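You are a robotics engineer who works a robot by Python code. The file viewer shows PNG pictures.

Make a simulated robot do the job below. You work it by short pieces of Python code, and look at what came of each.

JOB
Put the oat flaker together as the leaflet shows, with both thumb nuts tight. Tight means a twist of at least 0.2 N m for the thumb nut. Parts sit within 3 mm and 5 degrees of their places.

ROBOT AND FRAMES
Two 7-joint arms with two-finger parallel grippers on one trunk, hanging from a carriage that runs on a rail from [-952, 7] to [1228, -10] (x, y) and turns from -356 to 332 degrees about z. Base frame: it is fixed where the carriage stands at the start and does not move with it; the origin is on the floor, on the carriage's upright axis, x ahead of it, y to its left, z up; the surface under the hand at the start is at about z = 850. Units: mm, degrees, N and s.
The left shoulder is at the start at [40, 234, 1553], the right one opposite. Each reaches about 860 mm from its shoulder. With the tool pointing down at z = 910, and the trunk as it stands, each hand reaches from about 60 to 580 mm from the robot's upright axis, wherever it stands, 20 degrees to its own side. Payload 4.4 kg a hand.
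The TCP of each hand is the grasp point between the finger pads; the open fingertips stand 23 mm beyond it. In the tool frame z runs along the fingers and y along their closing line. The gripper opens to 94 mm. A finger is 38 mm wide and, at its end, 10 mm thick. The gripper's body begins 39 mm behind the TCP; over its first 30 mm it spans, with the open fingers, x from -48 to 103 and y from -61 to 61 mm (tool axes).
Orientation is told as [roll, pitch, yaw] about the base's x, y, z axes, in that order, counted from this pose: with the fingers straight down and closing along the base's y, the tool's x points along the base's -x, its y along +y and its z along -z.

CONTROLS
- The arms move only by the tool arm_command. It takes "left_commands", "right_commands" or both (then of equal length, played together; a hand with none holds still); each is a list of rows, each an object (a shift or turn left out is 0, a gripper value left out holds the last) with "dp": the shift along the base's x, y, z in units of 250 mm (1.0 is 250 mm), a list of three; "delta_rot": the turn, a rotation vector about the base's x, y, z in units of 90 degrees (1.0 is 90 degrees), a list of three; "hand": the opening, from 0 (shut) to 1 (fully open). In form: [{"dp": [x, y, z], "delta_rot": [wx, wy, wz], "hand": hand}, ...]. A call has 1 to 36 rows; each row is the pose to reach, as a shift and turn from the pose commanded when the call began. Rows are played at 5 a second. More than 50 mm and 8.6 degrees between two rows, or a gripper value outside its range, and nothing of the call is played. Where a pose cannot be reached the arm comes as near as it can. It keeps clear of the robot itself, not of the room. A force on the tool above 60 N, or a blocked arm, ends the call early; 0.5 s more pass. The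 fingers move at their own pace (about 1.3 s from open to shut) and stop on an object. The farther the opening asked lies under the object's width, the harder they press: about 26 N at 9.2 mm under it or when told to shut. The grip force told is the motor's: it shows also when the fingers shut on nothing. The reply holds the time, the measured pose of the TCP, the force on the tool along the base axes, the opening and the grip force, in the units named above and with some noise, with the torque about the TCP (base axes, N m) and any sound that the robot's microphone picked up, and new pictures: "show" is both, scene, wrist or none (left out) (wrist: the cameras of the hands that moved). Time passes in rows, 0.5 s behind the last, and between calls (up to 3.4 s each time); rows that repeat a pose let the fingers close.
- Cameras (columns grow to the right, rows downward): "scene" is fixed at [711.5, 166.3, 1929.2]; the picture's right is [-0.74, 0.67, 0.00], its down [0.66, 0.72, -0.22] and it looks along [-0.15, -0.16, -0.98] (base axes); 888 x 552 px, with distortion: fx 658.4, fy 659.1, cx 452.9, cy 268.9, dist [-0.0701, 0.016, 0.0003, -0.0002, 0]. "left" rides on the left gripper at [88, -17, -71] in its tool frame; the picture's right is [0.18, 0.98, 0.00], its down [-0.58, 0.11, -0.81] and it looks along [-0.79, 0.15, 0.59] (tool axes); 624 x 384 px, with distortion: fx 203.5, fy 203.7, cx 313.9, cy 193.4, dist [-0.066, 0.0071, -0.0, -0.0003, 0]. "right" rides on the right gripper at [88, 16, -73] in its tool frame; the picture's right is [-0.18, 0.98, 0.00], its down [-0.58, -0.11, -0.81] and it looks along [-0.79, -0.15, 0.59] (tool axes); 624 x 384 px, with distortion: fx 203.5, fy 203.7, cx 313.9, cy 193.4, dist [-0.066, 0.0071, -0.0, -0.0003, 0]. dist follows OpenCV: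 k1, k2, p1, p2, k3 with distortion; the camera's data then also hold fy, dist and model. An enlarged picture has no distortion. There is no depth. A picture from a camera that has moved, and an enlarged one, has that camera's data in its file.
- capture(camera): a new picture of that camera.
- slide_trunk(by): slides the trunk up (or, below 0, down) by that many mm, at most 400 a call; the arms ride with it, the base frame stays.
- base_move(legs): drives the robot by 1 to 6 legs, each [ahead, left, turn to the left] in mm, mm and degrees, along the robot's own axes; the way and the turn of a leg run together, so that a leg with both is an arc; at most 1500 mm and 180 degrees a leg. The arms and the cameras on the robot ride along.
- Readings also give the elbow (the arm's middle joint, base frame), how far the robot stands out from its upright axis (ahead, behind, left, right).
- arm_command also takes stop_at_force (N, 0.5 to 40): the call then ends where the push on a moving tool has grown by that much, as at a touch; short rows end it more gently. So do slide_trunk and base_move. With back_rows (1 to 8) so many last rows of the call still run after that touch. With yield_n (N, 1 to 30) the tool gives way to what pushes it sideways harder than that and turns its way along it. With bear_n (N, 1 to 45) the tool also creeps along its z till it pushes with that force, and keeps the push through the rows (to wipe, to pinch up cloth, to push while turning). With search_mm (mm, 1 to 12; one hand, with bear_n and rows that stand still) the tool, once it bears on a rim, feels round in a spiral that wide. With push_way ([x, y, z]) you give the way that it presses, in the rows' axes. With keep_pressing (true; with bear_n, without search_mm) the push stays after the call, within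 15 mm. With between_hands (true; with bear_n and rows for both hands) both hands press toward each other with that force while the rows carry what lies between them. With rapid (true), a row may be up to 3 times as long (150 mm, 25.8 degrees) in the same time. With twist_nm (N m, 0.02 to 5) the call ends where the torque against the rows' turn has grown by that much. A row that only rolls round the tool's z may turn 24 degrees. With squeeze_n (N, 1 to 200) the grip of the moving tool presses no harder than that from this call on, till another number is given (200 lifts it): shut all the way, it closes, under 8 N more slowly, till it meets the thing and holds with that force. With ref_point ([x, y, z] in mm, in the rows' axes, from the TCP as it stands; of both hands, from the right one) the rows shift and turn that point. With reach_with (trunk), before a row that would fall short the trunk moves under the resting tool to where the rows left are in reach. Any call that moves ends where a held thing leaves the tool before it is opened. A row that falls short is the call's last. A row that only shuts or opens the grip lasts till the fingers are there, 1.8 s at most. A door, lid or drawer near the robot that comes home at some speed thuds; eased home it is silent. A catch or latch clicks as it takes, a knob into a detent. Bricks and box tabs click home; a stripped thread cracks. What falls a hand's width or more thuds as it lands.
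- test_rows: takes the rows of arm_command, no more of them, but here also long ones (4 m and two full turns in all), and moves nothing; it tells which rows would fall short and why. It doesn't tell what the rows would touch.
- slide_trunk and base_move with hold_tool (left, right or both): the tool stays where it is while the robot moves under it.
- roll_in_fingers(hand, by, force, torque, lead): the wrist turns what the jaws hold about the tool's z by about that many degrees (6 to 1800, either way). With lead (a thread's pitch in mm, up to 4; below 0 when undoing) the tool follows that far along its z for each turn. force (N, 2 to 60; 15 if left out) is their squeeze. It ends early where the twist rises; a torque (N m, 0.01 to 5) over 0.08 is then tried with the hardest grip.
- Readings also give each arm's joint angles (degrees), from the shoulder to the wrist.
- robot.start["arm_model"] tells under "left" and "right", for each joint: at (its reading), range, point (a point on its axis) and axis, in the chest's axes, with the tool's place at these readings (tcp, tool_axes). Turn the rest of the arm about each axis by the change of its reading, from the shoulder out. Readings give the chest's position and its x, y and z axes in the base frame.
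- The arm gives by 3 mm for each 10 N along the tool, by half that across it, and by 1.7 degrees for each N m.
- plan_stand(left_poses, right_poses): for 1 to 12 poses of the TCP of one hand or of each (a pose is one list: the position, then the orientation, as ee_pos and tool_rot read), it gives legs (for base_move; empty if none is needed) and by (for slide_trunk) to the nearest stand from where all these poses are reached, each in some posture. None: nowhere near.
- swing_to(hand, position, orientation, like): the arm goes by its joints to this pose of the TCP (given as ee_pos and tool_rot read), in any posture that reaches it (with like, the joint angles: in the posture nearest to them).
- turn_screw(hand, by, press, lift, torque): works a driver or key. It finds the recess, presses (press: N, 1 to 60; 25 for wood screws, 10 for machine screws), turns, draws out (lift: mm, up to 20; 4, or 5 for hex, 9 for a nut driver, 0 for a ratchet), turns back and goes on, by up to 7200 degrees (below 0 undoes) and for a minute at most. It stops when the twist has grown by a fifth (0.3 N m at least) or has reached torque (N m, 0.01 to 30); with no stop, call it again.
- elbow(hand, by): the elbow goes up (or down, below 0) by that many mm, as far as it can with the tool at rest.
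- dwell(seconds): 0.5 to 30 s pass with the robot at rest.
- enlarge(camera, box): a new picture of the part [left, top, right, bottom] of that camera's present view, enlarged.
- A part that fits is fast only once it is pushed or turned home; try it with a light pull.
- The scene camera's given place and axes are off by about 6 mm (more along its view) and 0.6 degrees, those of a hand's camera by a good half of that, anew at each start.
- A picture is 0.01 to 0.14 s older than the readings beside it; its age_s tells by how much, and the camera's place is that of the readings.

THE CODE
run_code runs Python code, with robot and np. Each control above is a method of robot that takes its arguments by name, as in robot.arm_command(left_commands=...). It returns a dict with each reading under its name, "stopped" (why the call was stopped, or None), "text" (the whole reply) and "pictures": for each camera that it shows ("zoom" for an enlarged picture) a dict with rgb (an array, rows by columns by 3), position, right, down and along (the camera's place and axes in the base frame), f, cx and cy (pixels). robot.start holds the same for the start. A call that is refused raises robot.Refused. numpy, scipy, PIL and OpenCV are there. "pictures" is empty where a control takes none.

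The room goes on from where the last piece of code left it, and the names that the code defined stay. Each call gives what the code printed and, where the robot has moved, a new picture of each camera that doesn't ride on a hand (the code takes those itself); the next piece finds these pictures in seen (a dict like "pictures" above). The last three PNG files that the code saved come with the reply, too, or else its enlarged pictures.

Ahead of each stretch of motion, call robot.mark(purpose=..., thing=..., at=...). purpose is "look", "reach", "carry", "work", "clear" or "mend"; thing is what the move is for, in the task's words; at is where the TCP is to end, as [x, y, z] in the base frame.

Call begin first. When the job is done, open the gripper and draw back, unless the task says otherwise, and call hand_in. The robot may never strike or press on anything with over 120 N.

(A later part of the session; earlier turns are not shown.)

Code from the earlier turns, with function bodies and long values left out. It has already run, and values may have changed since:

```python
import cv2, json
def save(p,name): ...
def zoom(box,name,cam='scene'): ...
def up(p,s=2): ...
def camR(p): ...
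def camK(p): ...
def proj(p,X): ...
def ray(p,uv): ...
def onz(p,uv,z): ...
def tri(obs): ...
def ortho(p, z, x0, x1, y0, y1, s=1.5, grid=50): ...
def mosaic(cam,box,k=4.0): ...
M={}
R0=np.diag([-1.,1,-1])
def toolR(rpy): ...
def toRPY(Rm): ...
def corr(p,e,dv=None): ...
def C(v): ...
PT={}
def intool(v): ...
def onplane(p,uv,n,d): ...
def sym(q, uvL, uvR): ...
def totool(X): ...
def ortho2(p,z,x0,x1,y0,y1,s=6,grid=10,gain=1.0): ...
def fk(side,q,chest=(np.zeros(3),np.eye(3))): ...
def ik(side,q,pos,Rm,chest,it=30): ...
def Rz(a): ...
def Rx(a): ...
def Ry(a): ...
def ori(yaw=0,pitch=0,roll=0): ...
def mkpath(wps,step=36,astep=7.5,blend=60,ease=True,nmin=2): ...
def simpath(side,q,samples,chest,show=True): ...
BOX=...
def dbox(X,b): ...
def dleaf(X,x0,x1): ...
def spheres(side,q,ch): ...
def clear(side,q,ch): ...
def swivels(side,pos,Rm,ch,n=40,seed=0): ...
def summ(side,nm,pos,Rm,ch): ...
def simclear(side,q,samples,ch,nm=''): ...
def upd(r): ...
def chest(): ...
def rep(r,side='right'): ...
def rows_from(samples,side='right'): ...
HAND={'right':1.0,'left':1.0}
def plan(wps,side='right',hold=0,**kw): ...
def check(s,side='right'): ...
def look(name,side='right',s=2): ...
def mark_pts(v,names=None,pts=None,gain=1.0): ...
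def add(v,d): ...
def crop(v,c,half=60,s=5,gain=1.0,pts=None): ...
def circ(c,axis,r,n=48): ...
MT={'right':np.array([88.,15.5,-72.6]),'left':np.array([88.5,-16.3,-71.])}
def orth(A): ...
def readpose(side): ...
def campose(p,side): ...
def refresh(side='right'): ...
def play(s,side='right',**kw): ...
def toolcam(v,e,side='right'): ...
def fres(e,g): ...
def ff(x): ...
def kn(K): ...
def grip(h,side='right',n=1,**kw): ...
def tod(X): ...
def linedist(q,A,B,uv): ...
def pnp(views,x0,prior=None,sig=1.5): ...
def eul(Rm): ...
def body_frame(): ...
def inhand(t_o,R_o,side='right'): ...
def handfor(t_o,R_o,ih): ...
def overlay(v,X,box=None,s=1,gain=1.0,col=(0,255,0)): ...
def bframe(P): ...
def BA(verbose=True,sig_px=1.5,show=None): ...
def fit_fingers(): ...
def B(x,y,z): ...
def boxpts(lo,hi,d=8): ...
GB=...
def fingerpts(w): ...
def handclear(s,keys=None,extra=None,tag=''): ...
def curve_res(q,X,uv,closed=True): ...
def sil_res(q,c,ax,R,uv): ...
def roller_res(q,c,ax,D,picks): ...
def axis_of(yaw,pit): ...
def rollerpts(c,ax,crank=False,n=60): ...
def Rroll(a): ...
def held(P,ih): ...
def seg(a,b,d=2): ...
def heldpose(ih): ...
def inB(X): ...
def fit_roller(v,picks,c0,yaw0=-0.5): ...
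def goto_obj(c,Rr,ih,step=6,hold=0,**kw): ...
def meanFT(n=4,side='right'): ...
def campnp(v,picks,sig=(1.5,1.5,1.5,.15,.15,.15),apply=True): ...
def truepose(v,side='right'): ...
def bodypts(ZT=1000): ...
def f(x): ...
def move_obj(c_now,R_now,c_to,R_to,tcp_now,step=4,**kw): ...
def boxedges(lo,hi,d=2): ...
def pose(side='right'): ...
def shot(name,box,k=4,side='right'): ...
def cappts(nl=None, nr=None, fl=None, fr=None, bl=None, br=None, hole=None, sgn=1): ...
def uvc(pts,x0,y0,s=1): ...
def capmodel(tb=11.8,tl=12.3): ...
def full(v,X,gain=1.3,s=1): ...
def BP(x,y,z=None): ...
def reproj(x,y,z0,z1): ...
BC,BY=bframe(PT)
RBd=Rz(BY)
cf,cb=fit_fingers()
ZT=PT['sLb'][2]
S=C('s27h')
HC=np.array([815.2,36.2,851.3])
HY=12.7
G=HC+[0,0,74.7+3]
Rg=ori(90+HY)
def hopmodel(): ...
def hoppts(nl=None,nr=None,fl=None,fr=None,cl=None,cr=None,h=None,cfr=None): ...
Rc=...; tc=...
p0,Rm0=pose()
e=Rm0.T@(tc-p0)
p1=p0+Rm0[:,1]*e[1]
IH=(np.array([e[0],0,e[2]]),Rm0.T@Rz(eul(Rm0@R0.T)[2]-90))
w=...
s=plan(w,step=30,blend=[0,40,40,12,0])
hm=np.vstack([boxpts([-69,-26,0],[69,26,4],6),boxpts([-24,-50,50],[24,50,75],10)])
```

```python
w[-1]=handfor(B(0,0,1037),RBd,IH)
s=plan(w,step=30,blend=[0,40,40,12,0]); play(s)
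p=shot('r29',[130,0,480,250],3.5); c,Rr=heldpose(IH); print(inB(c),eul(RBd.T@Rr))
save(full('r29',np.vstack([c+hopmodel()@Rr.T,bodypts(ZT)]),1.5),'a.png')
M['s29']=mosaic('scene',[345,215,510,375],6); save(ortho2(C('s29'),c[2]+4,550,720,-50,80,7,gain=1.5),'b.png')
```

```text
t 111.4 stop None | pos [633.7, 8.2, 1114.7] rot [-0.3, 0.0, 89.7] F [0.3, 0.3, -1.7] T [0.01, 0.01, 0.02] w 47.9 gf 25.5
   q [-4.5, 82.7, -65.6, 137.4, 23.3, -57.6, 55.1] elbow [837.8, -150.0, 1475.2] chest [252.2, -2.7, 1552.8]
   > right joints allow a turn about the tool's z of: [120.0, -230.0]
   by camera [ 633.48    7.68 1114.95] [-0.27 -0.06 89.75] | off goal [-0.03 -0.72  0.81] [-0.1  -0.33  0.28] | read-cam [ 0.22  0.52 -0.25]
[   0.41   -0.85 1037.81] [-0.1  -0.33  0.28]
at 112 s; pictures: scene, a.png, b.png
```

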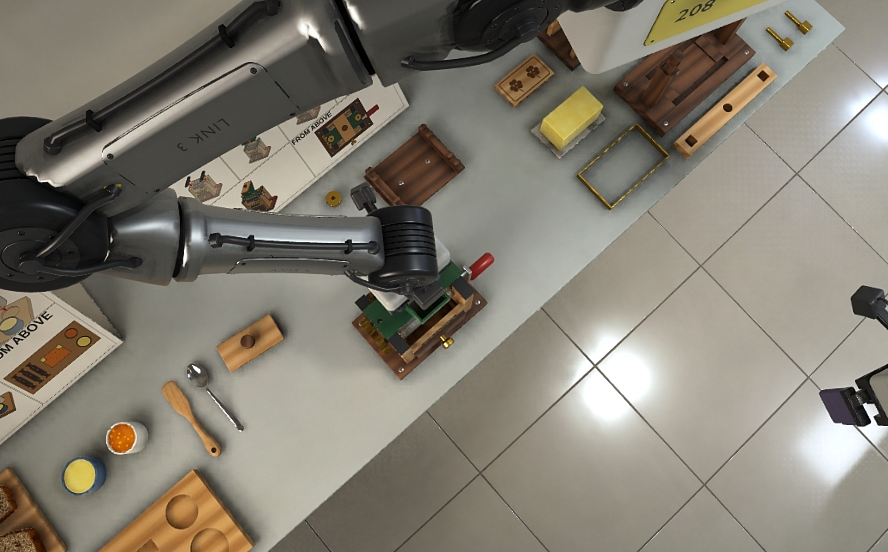

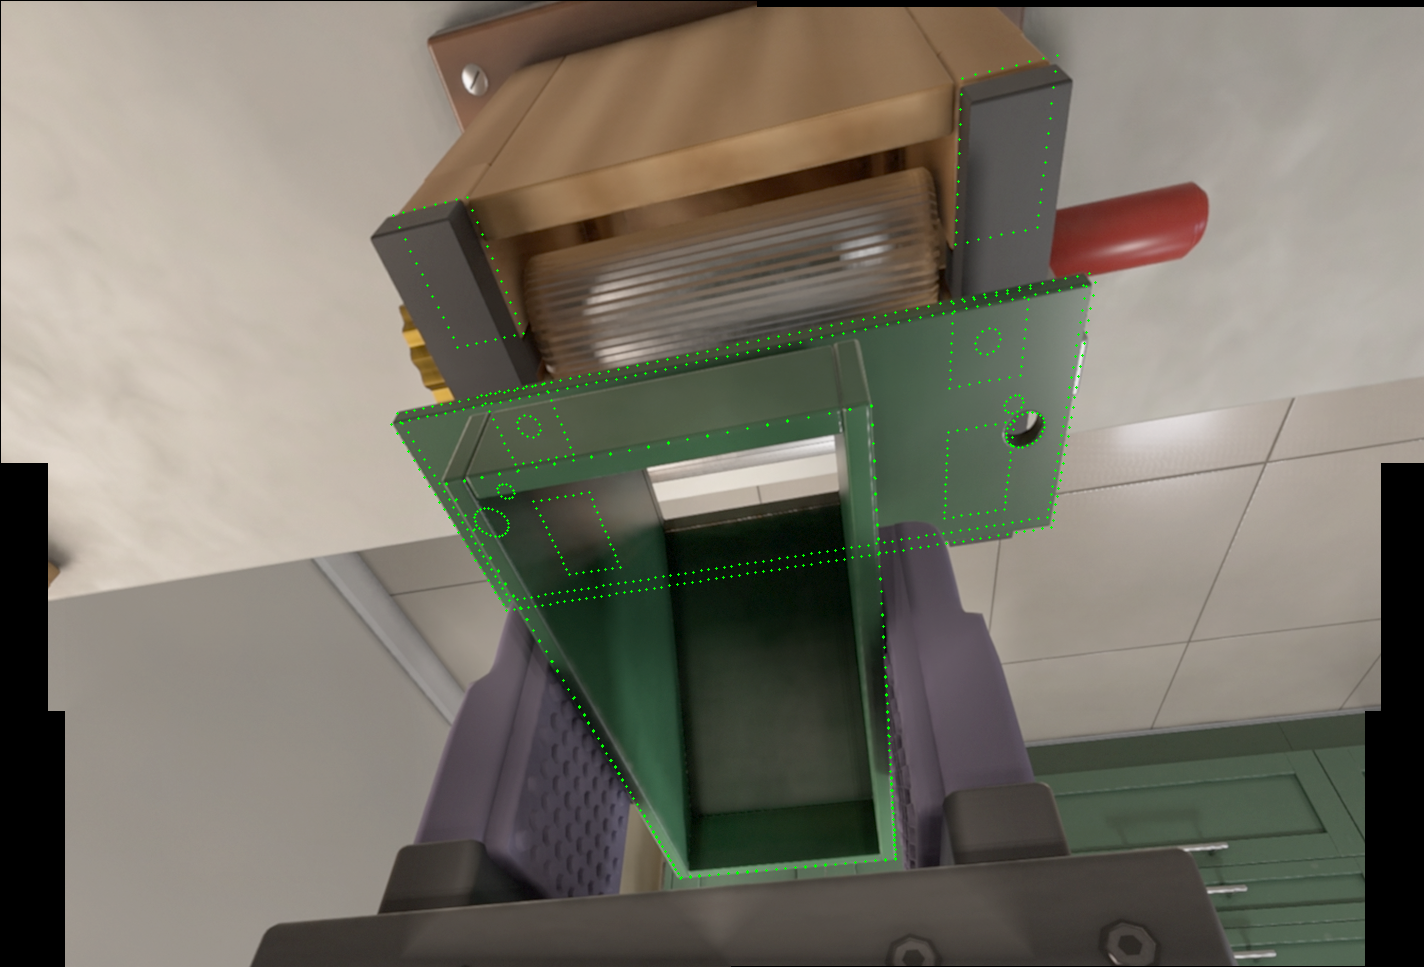

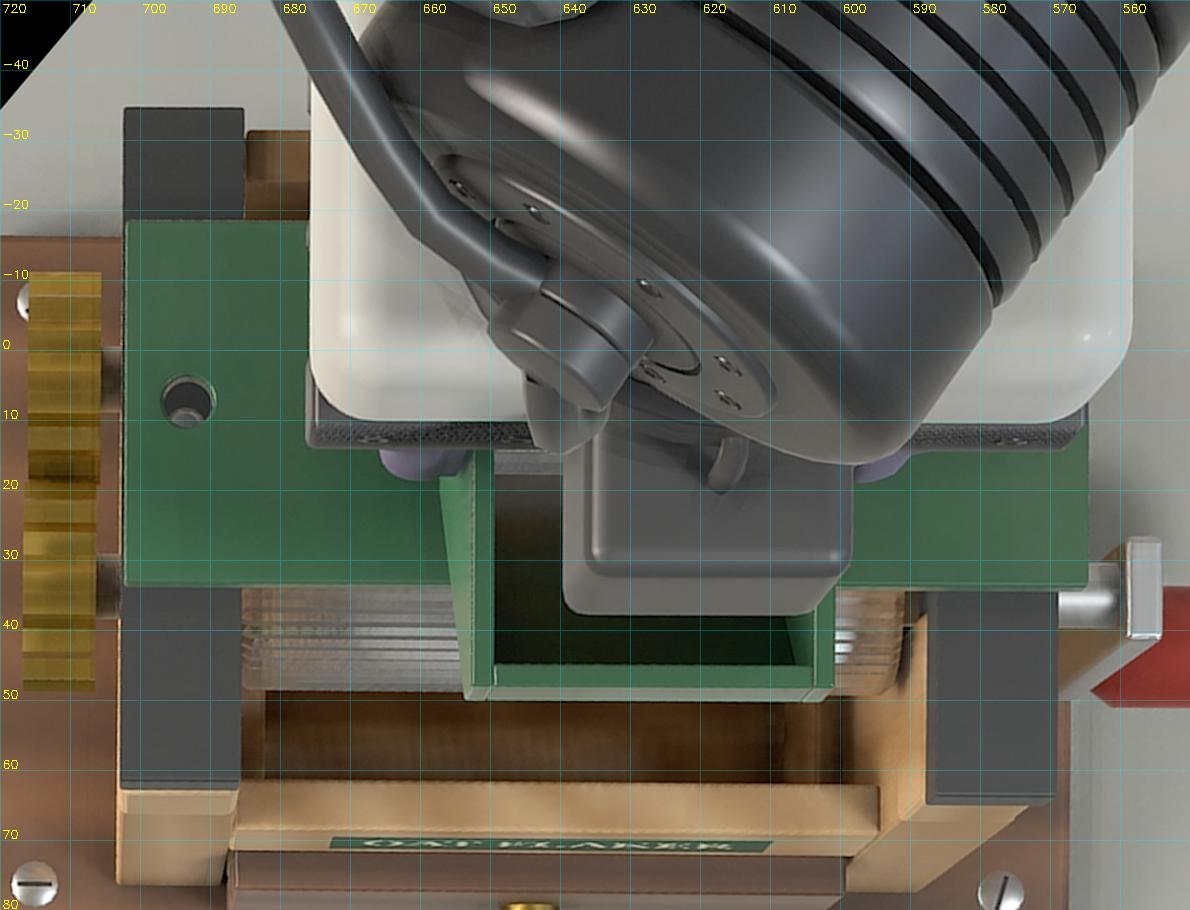

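```python
S=C('s29'); zc=c[2]+4
save(ortho2(S,zc,683,703,-3,17,40,grid=2,gain=1.5),'a.png')
print('studL as seen earlier, in this plane',onz(S,proj(C('s23'),onz(C('s0'),(744,902),1029.4))[0]*0+proj(S,onz(C('s0'),(744,902),1029.4))[0],zc))
campnp('r29',[('scrC',(475,80)),(BP(68.8,-49.8,ZT+11.8),(372,237)),(BP(51.2,-49.8,ZT+11.8),(448,220)),(BP(-51.2,-49.8,ZT+11.8),(972,101)),(BP(-68.8,-49.8,ZT+11.8),(1072,79)),(BP(-68.8,49.8,ZT+11.8),(1012,536))],sig=(1,1,1,.1,.1,.1))
t,Rm=truepose('r29'); c1,R1=t+Rm@IH[0],Rm@IH[1]; print(inB(c1),eul(RBd.T@R1))
tc,Rc=pnp([(C('r29'),hoppts((443,484),(871,404),(683,878),(897,858),(393,424),(1091,282),(1024,430),(1051,524)),[])],(c1,R1),prior=[1,1,1,.5,.5,.5]); print(inB(tc),eul(RBd.T@Rc))
for z in(tc[2]+4,): print('scene: hole',inB(reproj(693.2,7.3,zc,z)),'front corners',inB(reproj(702.3,33.3,zc,z)),inB(reproj(564.8,33.8,zc,z)),'back',inB(reproj(702,-18.6,zc,z)))
```

```text
studL as seen earlier, in this plane [ 693.63   11.72 1041.81]
r29 shift world [-0.37 -0.54 -0.7 ] rot [-0.01 -0.    0.13] res [-0.1, -0.2, 0.3, 1.8, 2.7, 0.6, -1.6, -1.2, 0.4, -3.0, -1.5, 2.4] sd [0.38 0.37 0.35 0.08 0.09 0.08]
[  -0.15   -1.38 1037.1 ] [-0.11 -0.33  0.41]
  res px [2.8, -0.1, -1.3, -0.2, -1.4, -0.2, -0.6, 0.0, -1.9, 1.4, 2.3, -0.8, -0.1, -1.2, -0.0, 2.0, 0.2, 0.2, -0.1, 0.3, -0.5, 0.6] sd [0.14 0.21 0.23 0.11 0.13 0.1 ]
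[  -0.02   -1.25 1037.01] [-0.02 -0.5   0.6 ]
scene: hole [  59.76   -2.   1041.01] front corners [  68.63   24.11 1041.01] [ -68.99   23.35 1041.01] back [  68.81  -27.84 1041.01]
at 112 s; pictures: a.png
```

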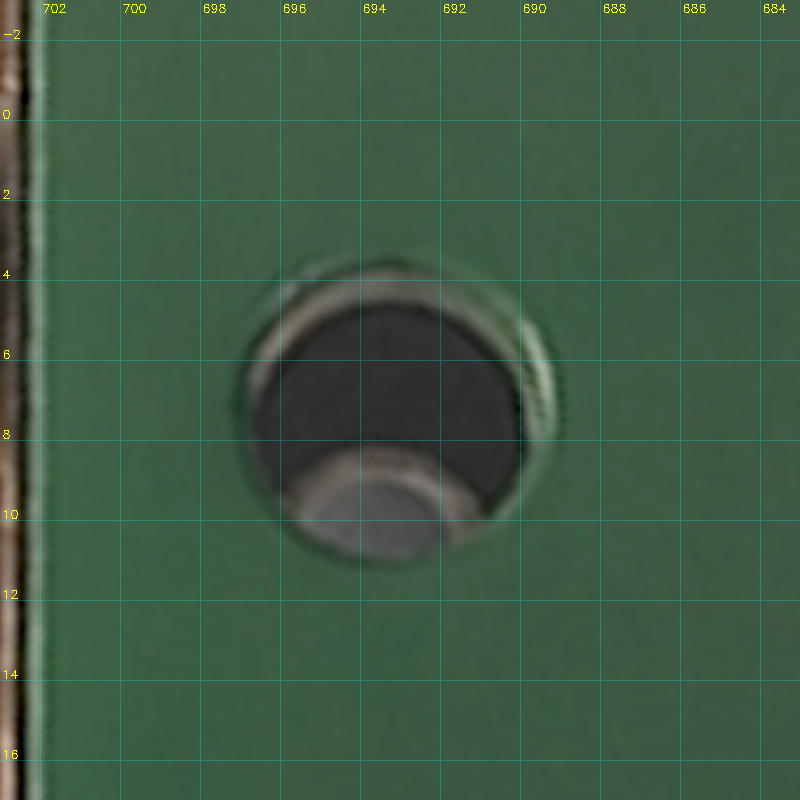

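```python
IH=(Rm.T@(tc-t),Rm.T@Rc)
p0,Rm0=pose(); dRm=Rz(-0.4)@Ry(0.4); arm=t-tc; d0=np.array([0.2,1.85,0])+dRm@arm-arm; Rm1=dRm@Rm0
s=[(p0+d0+[0,0,-d],Rm1,0.) for d in(1,3,5,7,9,11,14,17,20,23,25,26.5,28)]
r=play(s,stop_at_force=4); c,Rr=heldpose(IH); print(inB(c),eul(RBd.T@Rr))
p=shot('r30',[130,0,480,250],3.5); save(full('r30',np.vstack([c+hopmodel()@Rr.T]),1.5),'a.png')
M['s30']=mosaic('scene',[345,215,510,375],6); save(ortho2(C('s30'),c[2]+4,550,720,-50,80,7,gain=1.5),'b.png')
```

```text
t 113.9 stop stopped in row 7 (right hand): the force on the tool changed by as much as was asked; the commanded pose now lies on the row's line, as far along as the tool got | pos [635.5, 12.0, 1107.5] rot [0.0, -0.1, 89.3] F [-0.3, 0.6, 0.9] T [0.04, 0.16, 0.01] w 47.9 gf 26.0
   q [-4.2, 81.7, -65.3, 135.9, 24.2, -57.1, 54.5] elbow [836.7, -149.7, 1467.0] chest [252.2, -2.7, 1552.8]
   > right joints allow a turn about the tool's z of: [120.0, -230.0]
   > stopped in row 7 (right hand): the force on the tool changed by as much as was asked; the commanded pose now lies on the row's line, as far along as the tool got
   by camera [ 634.53   11.18 1108.15] [ 0.   -0.16 89.31] | off goal [ 0.32  1.65 21.19] [ 0.11 -0.12 -0.04] | read-cam [ 0.97  0.82 -0.65]
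[   1.2     2.91 1030.92] [ 0.1  -0.22  0.02]
at 114 s; pictures: scene, a.png, b.png
```

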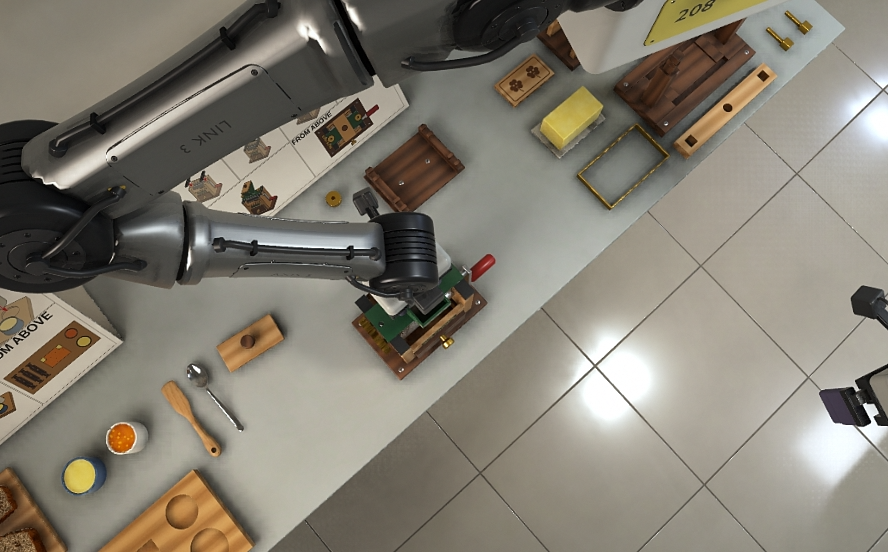

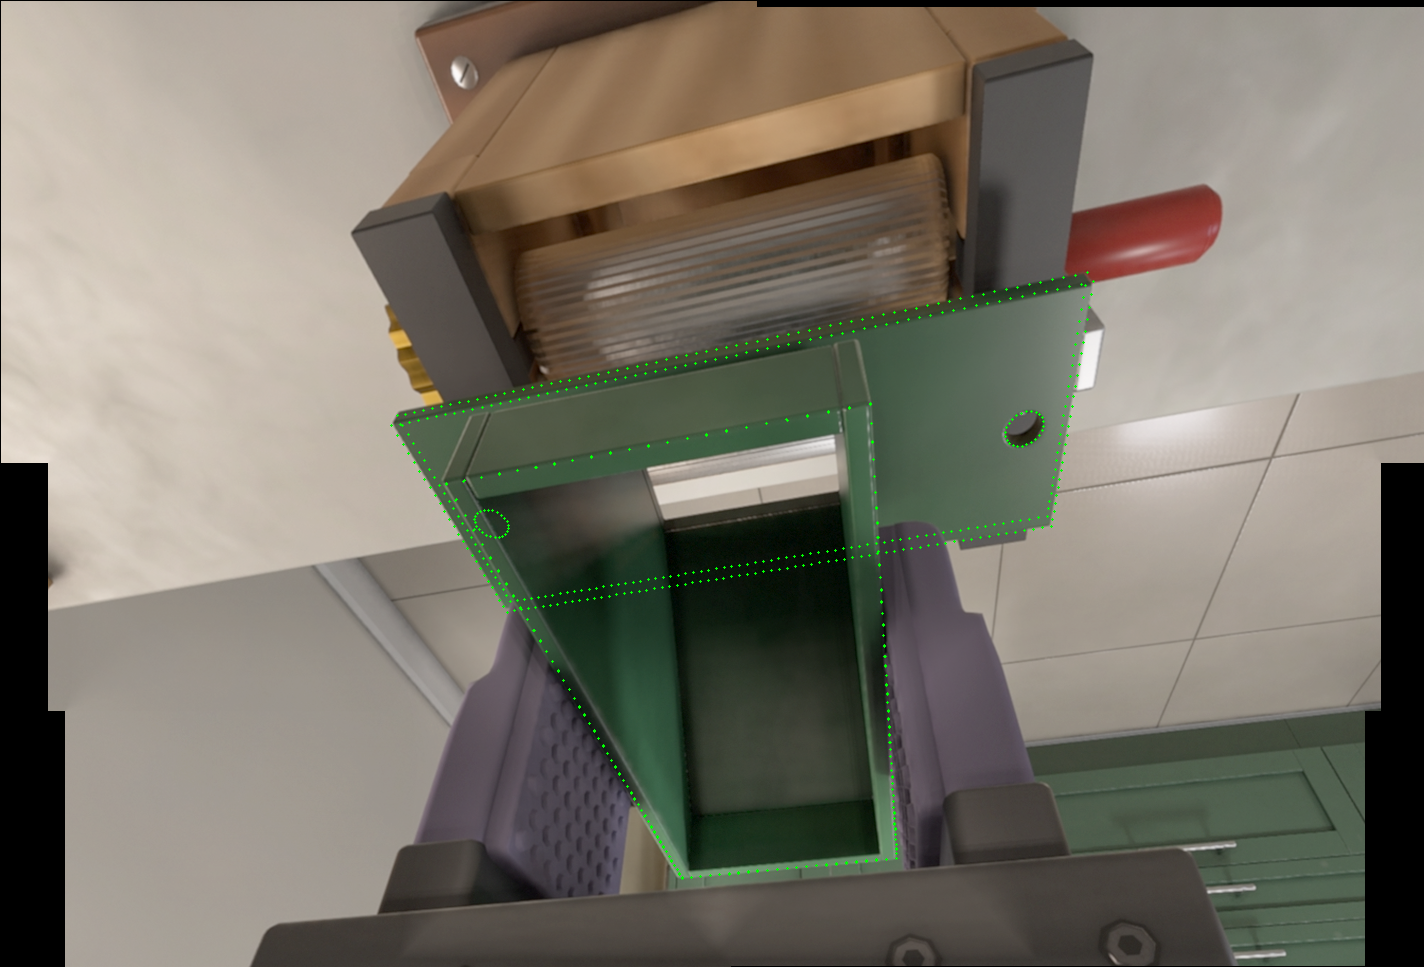

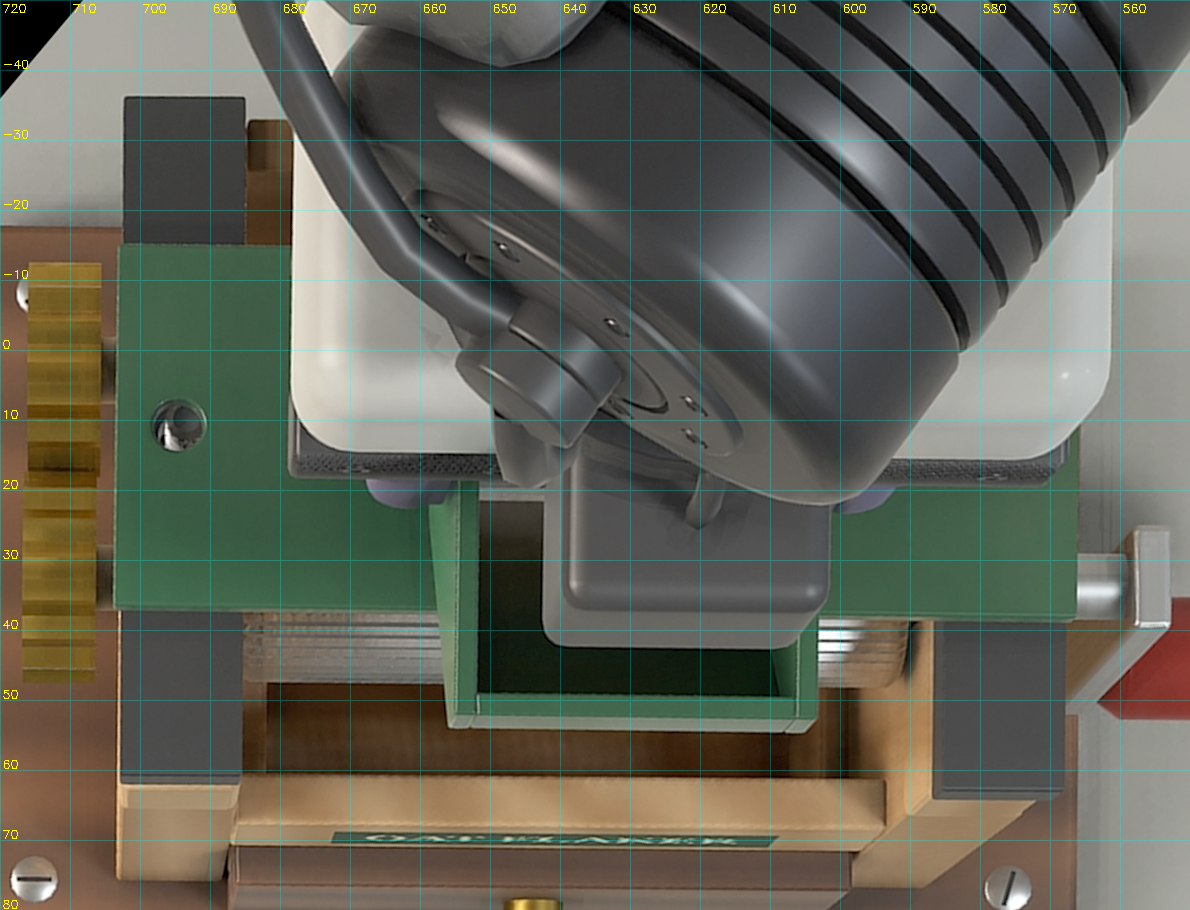

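```python
S=C('s30'); zc=c[2]+4
print('scene: hole',inB(reproj(694.6,10.8,zc,1033.4)),'front corners',inB(reproj(703.8,36.9,zc,1033.4)),inB(reproj(566.4,38.3,zc,1033.4)))
p0,Rm0=pose(); d0=np.array([-1.0,-1.9,0])
s=[(p0+d0*0.6+[0,0,0.2],Rm0,0.)]+[(p0+d0+[0,0,-d],Rm0,0.) for d in(0,0.8,2,4,7,10,13,16,18,19.5,21)]
r=play(s,stop_at_force=5); c,Rr=heldpose(IH); print(inB(c),eul(RBd.T@Rr))
M['s31']=mosaic('scene',[345,215,510,375],6); save(ortho2(C('s31'),c[2]+4,550,720,-50,80,7,gain=1.5),'b.png')
p=shot('r31',[130,0,480,250],3.5); save(p,'a.png')
```

```text
scene: hole [  61.12    1.4  1033.4 ] front corners [  70.1    27.63 1033.4 ] [ -67.54   27.76 1033.4 ]
t 117.3 stop stopped in row 12 (right hand): the force on the tool changed by as much as was asked; the commanded pose now lies on the row's line, as far along as the tool got | pos [633.5, 8.7, 1088.3] rot [0.0, -0.3, 89.4] F [0.3, -0.9, 0.0] T [0.0, 0.08, 0.04] w 47.9 gf 25.4
   q [-4.9, 79.5, -65.8, 133.2, 22.7, -56.4, 54.3] elbow [832.6, -154.3, 1455.9] chest [252.3, -2.7, 1552.7]
   > right joints allow a turn about the tool's z of: [120.0, -230.0]
   > stopped in row 12 (right hand): the force on the tool changed by as much as was asked; the commanded pose now lies on the row's line, as far along as the tool got
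   by camera [ 633.45    8.26 1089.41] [ 0.02 -0.21 89.37] | off goal [-0.08 -1.02  2.26] [0.04 0.01 0.06] | read-cam [ 0.05  0.44 -1.11]
[   0.13    0.05 1012.18] [ 0.14 -0.21  0.08]
at 117 s; pictures: scene, b.png, a.png
```

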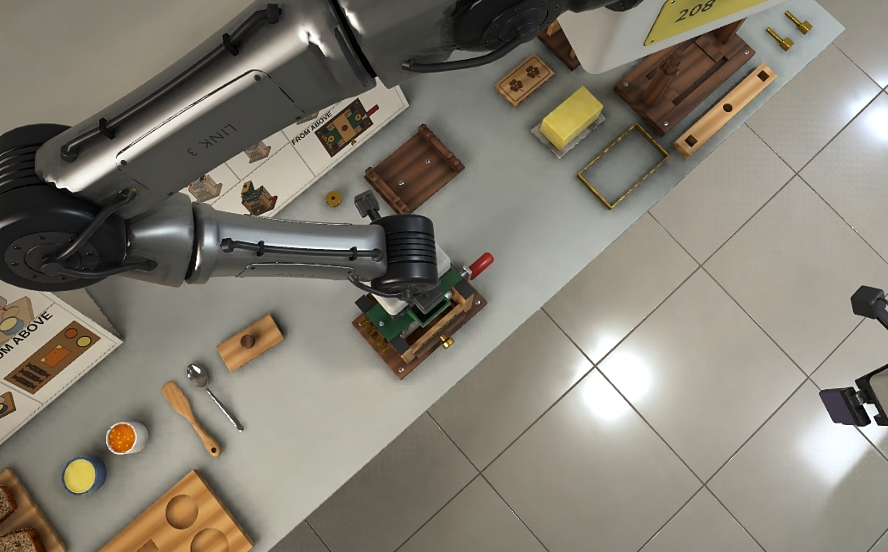

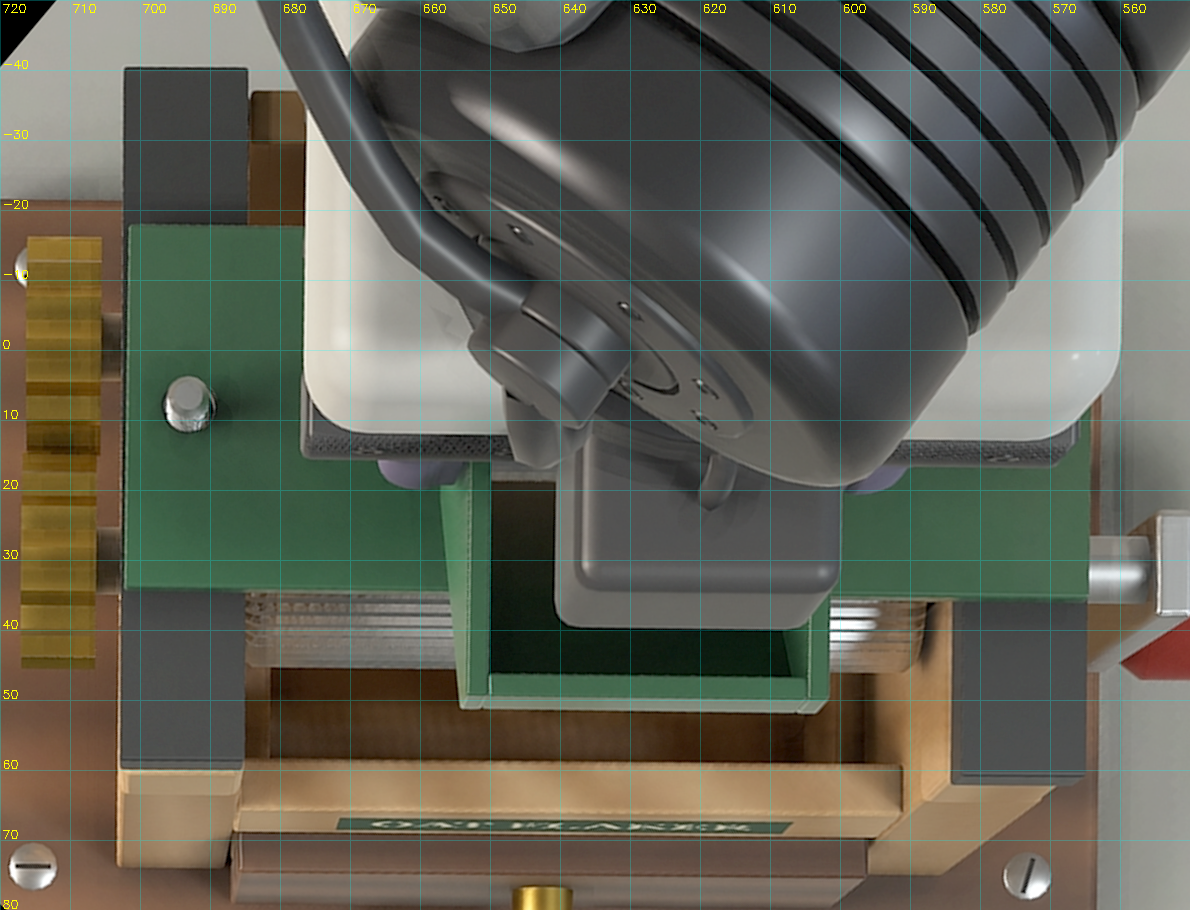

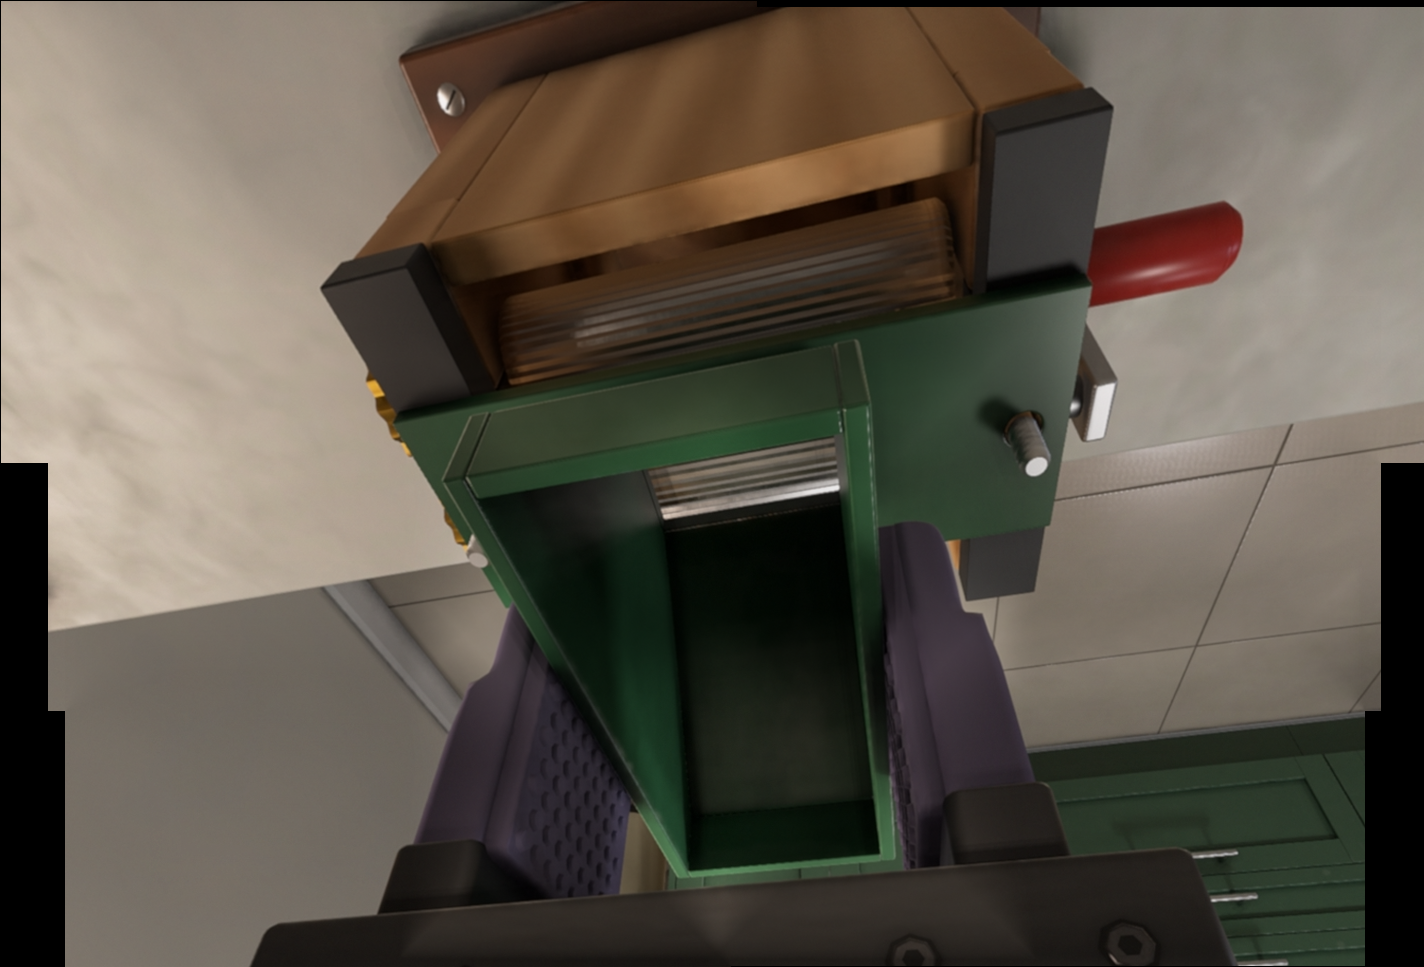

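```python
def nutmodel(c,Rr=np.eye(3),R=14,h=9,H=16,rh=7,n=48):
    z=Rr[:,2]; c=np.array(c,float)
    return np.vstack([circ(c,z,R,n),circ(c-z*h,z,R,n),circ(c,z,3.3,20),circ(c-z*H,z,rh,24)])
tiles=[]
for v,k in[('r11','nut1'),('r17','nut1'),('r4','nut2'),('r27','nut2'),('r0','nut2'),('r2','nut2')]:
    q=C(v); u=proj(q,PT[k]-[0,0,5])[0]; hs=90 if v in('r27','r2','r4') else 60
    im=crop(v,u,hs,6 if hs==60 else 4,1.4,proj(q,nutmodel(PT[k]))); tiles.append(cv2.resize(im,(520,520)))
save(np.vstack([np.hstack(tiles[:3]),np.hstack(tiles[3:])]),'a.png')
save(crop('r14',(740,540),120,4,1.2),'b.png')
q=C('r14'); 
zoom([296,58,330,82],'c.png')
```

```text
at 117 s; pictures: a.png, b.png, c.png
```

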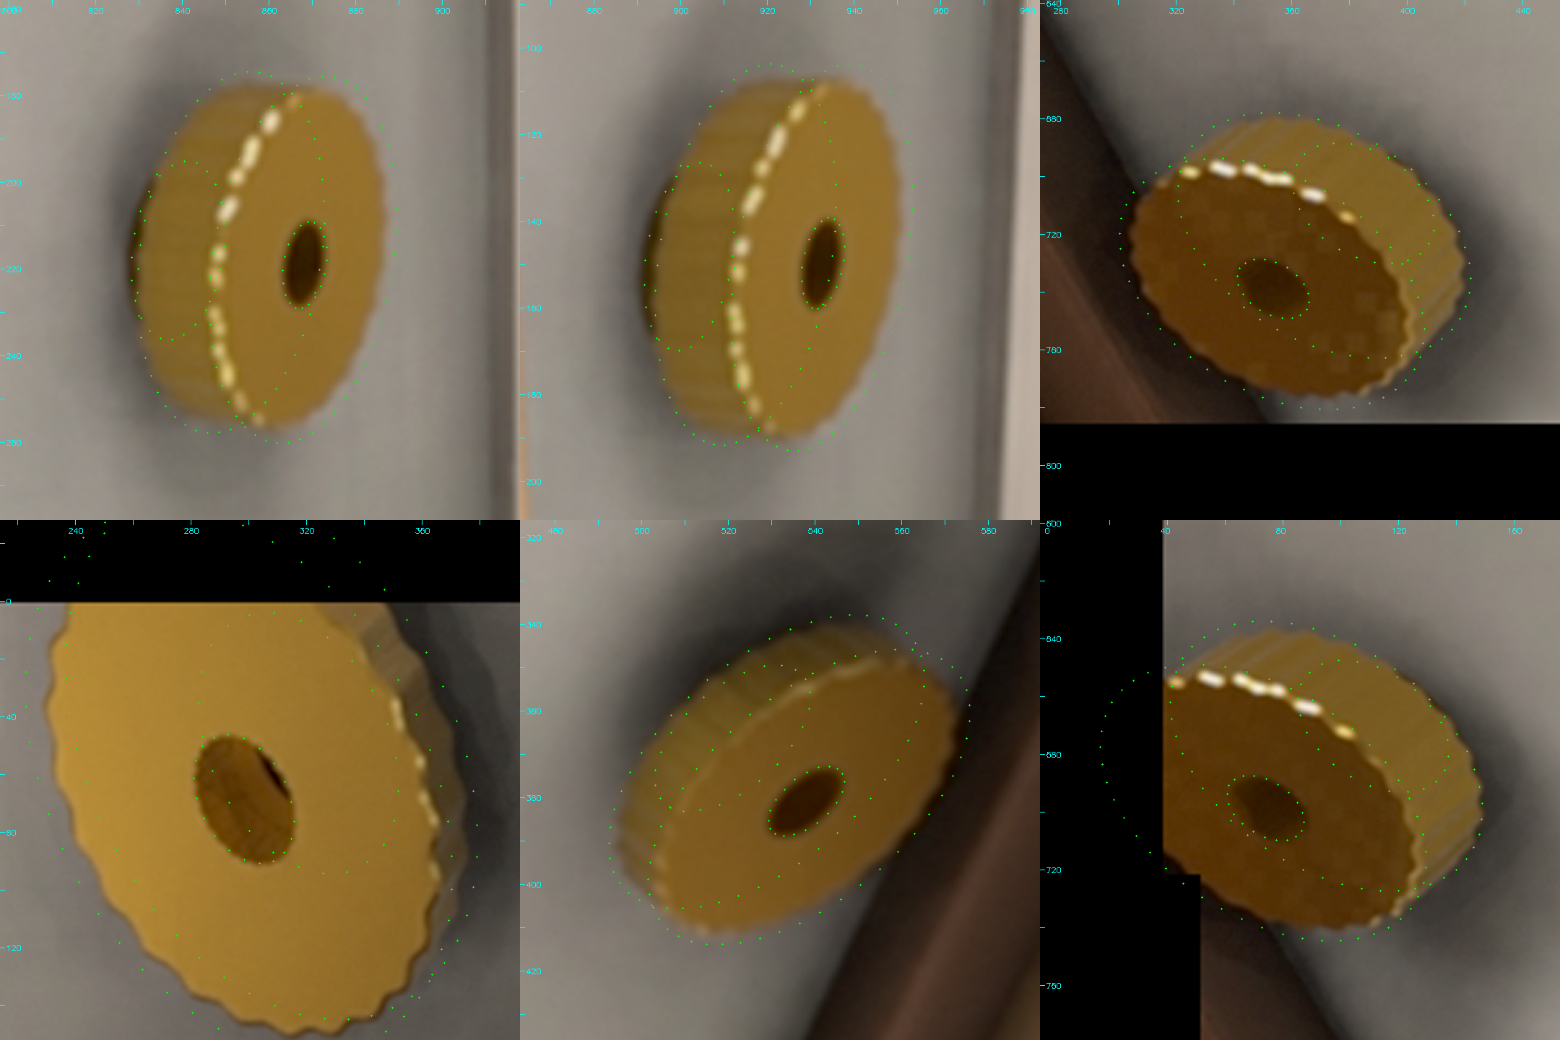

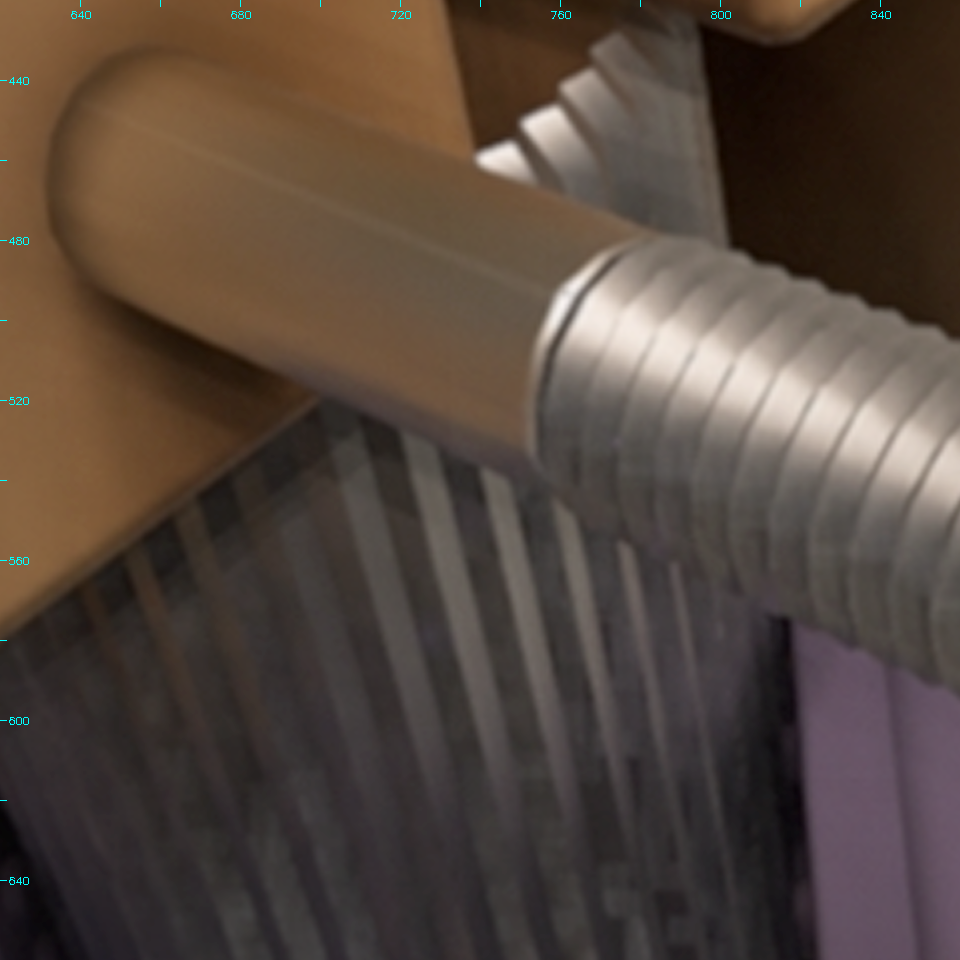

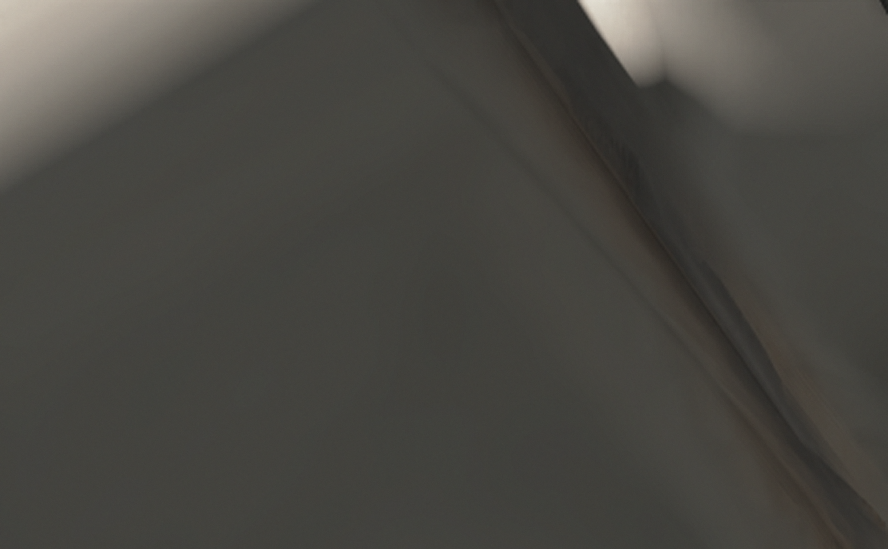

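```python
print(BOX); print(GB); print(HAND); print(PT)
print(pose())
```

```text
{'studR': ([570, 6.5, 990], [576.5, 13.2, 1029]), 'studL': ([690, 5.7, 990], [696.3, 12.2, 1029]), 'cradle': ([400, -234, 849], [562, -120, 884]), 'press': ([-100, -70, 843], [110, 110, 1000]), 'rack': ([-100, -240, 843], [140, -130, 960]), 'butter': ([220, -110, 849], [345, -20, 905]), 'table': ([-300, -500, 800], [1500, 138, 851]), 'drawer': ([582, 55, 861], [686, 87, 914]), 'wallR': ([563.8, -40.5, 849], [582.3, 60.3, 999]), 'wallL': ([684, -41.5, 849], [702.3, 59, 999]), 'back': ([582, -41, 849], [685, -32.5, 999]), 'panel': ([582, 51.5, 915], [685, 60.4, 952]), 'roll1': ([562, -23, 964], [718, 42, 996]), 'crank': ([541, 17, 900], [550, 34, 990]), 'handle': ([490, 15, 899], [543, 37, 921]), 'capL': ([684, -41.5, 999], [702.3, 59, 1011]), 'frame': ([200, 20, 849], [335, 125, 880]), 'capR': ([563.8, -40.5, 999], [582.3, 60.3, 1011])}
[[ -30.   -48.   -57. ]
 [ -30.   -48.   -47.5]
 [ -30.   -48.   -38. ]
 ...
 [  50.    50.  -130. ]
 [  50.    50.  -115. ]
 [  50.    50.  -100. ]]
{'right': 0.0, 'left': 1.0}
{'scrA': array([550.08, -39.37, 864.19]), 'scrB': array([551.2 ,  60.66, 864.22]), 'scrC': array([715.79, -40.81, 864.37]), 'scrD': array([716.28,  58.84, 864.71]), 'studR': array([ 573.57,    9.99, 1028.8 ]), 'studL': array([ 693.52,    9.16, 1029.47]), 'nut1': array([ 612.7 , -234.71,  867.42]), 'nut2': array([632.45, -74.46, 867.33]), 'crS1': array([ 506.92, -181.58,  856.38]), 'cap1': array([480.96,  13.23, 875.54]), 'wRb': array([564.85, -38.86, 998.97]), 'wLb': array([701.42, -39.76, 999.35]), 'wRf': array([565.92,  59.46, 999.91]), 'wLf': array([701.77,  59.67, 999.05]), 'hRb': array([803.42, -17.2 , 926.28]), 'hLb': array([848.29,  -6.45, 926.27]), 'hRf': array([781.36,  79.96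, 925.53]), 'hLf': array([826.19,  89.88, 926.29]), 'dF1': array([ 688.22, -255.91,  903.42]), 'dF2': array([ 682.72, -156.22,  901.89]), 'dF1b': array([ 688.97, -255.66,  851.5 ]), 'dF2b': array([ 684.45, -157.  ,  850.45]), 'dB1': array([ 785.23, -250.08,  899.52]), 'baseC': array([726.44, -51.44, 863.59]), 'baseB': array([539.24,  71.36, 857.59]), 'pRf': array([582.79,  59.8 , 953.19]), 'pLf': array([685.08,  58.84, 953.23]), 'pRb': array([582.82,  52.26, 953.14]), 'pLb': array([684.92,  51.34, 953.13]), 'crS2': array([ 446.8 , -181.01,  856.1 ]), 'sLb': array([693.25,   9.  , 999.19]), 'mLof': array([701.69,  18.84, 999.01]), 'mLob': array([701.93,  -0.83, 998.89]), 'mLif': array([685.26,  19.16, 998.76]), 'fLib': array([685.34,  31.35, 998.71]), 'mRib': array([581.95,   0.25, 998.97]), 'mRob': array([564.69,   0.37, 998.85]), 'fLif': array([685.42,  58.68, 998.86]), 'bLib': array([684.39, -40.49, 998.88]), 'fLof': array([702.22,  58.59, 999.06]), 'fLob': array([702.09,  31.15, 998.96]), 'fRof': array([565.28,  60.06, 998.77]), 'fRib': array([582.27,  32.54, 998.8 ]), 'cap2': array([384.55,  84.27, 875.84]), 'hole1': array([756.76,  23.22, 855.39]), 'fl1': array([753.73,  -3.47, 852.25]), 'fl2': array([742.73,  46.21, 853.64])}
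(array([ 633.45,    8.26, 1089.41]), array([[-0.01, -1.  , -0.  ],
       [-1.  ,  0.01,  0.  ],
       [-0.  ,  0.  , -1.  ]]))
at 117 s; pictures: none, as the robot has not moved
```

```python
sc=robot.capture(camera='scene')['pictures']['scene']
from PIL import Image
Image.fromarray(sc['rgb']).resize((1776,1104),Image.BICUBIC).save('a.png')
M['s_now']=mosaic('scene',[345,215,510,375],6)
Image.fromarray(M['s_now']['rgb']).save('b.png')
p=shot('h_now',[100,0,520,300],3)
Image.fromarray(p['rgb']).save('c.png')
```

```text
at 117 s; pictures: a.png, b.png, c.png
```

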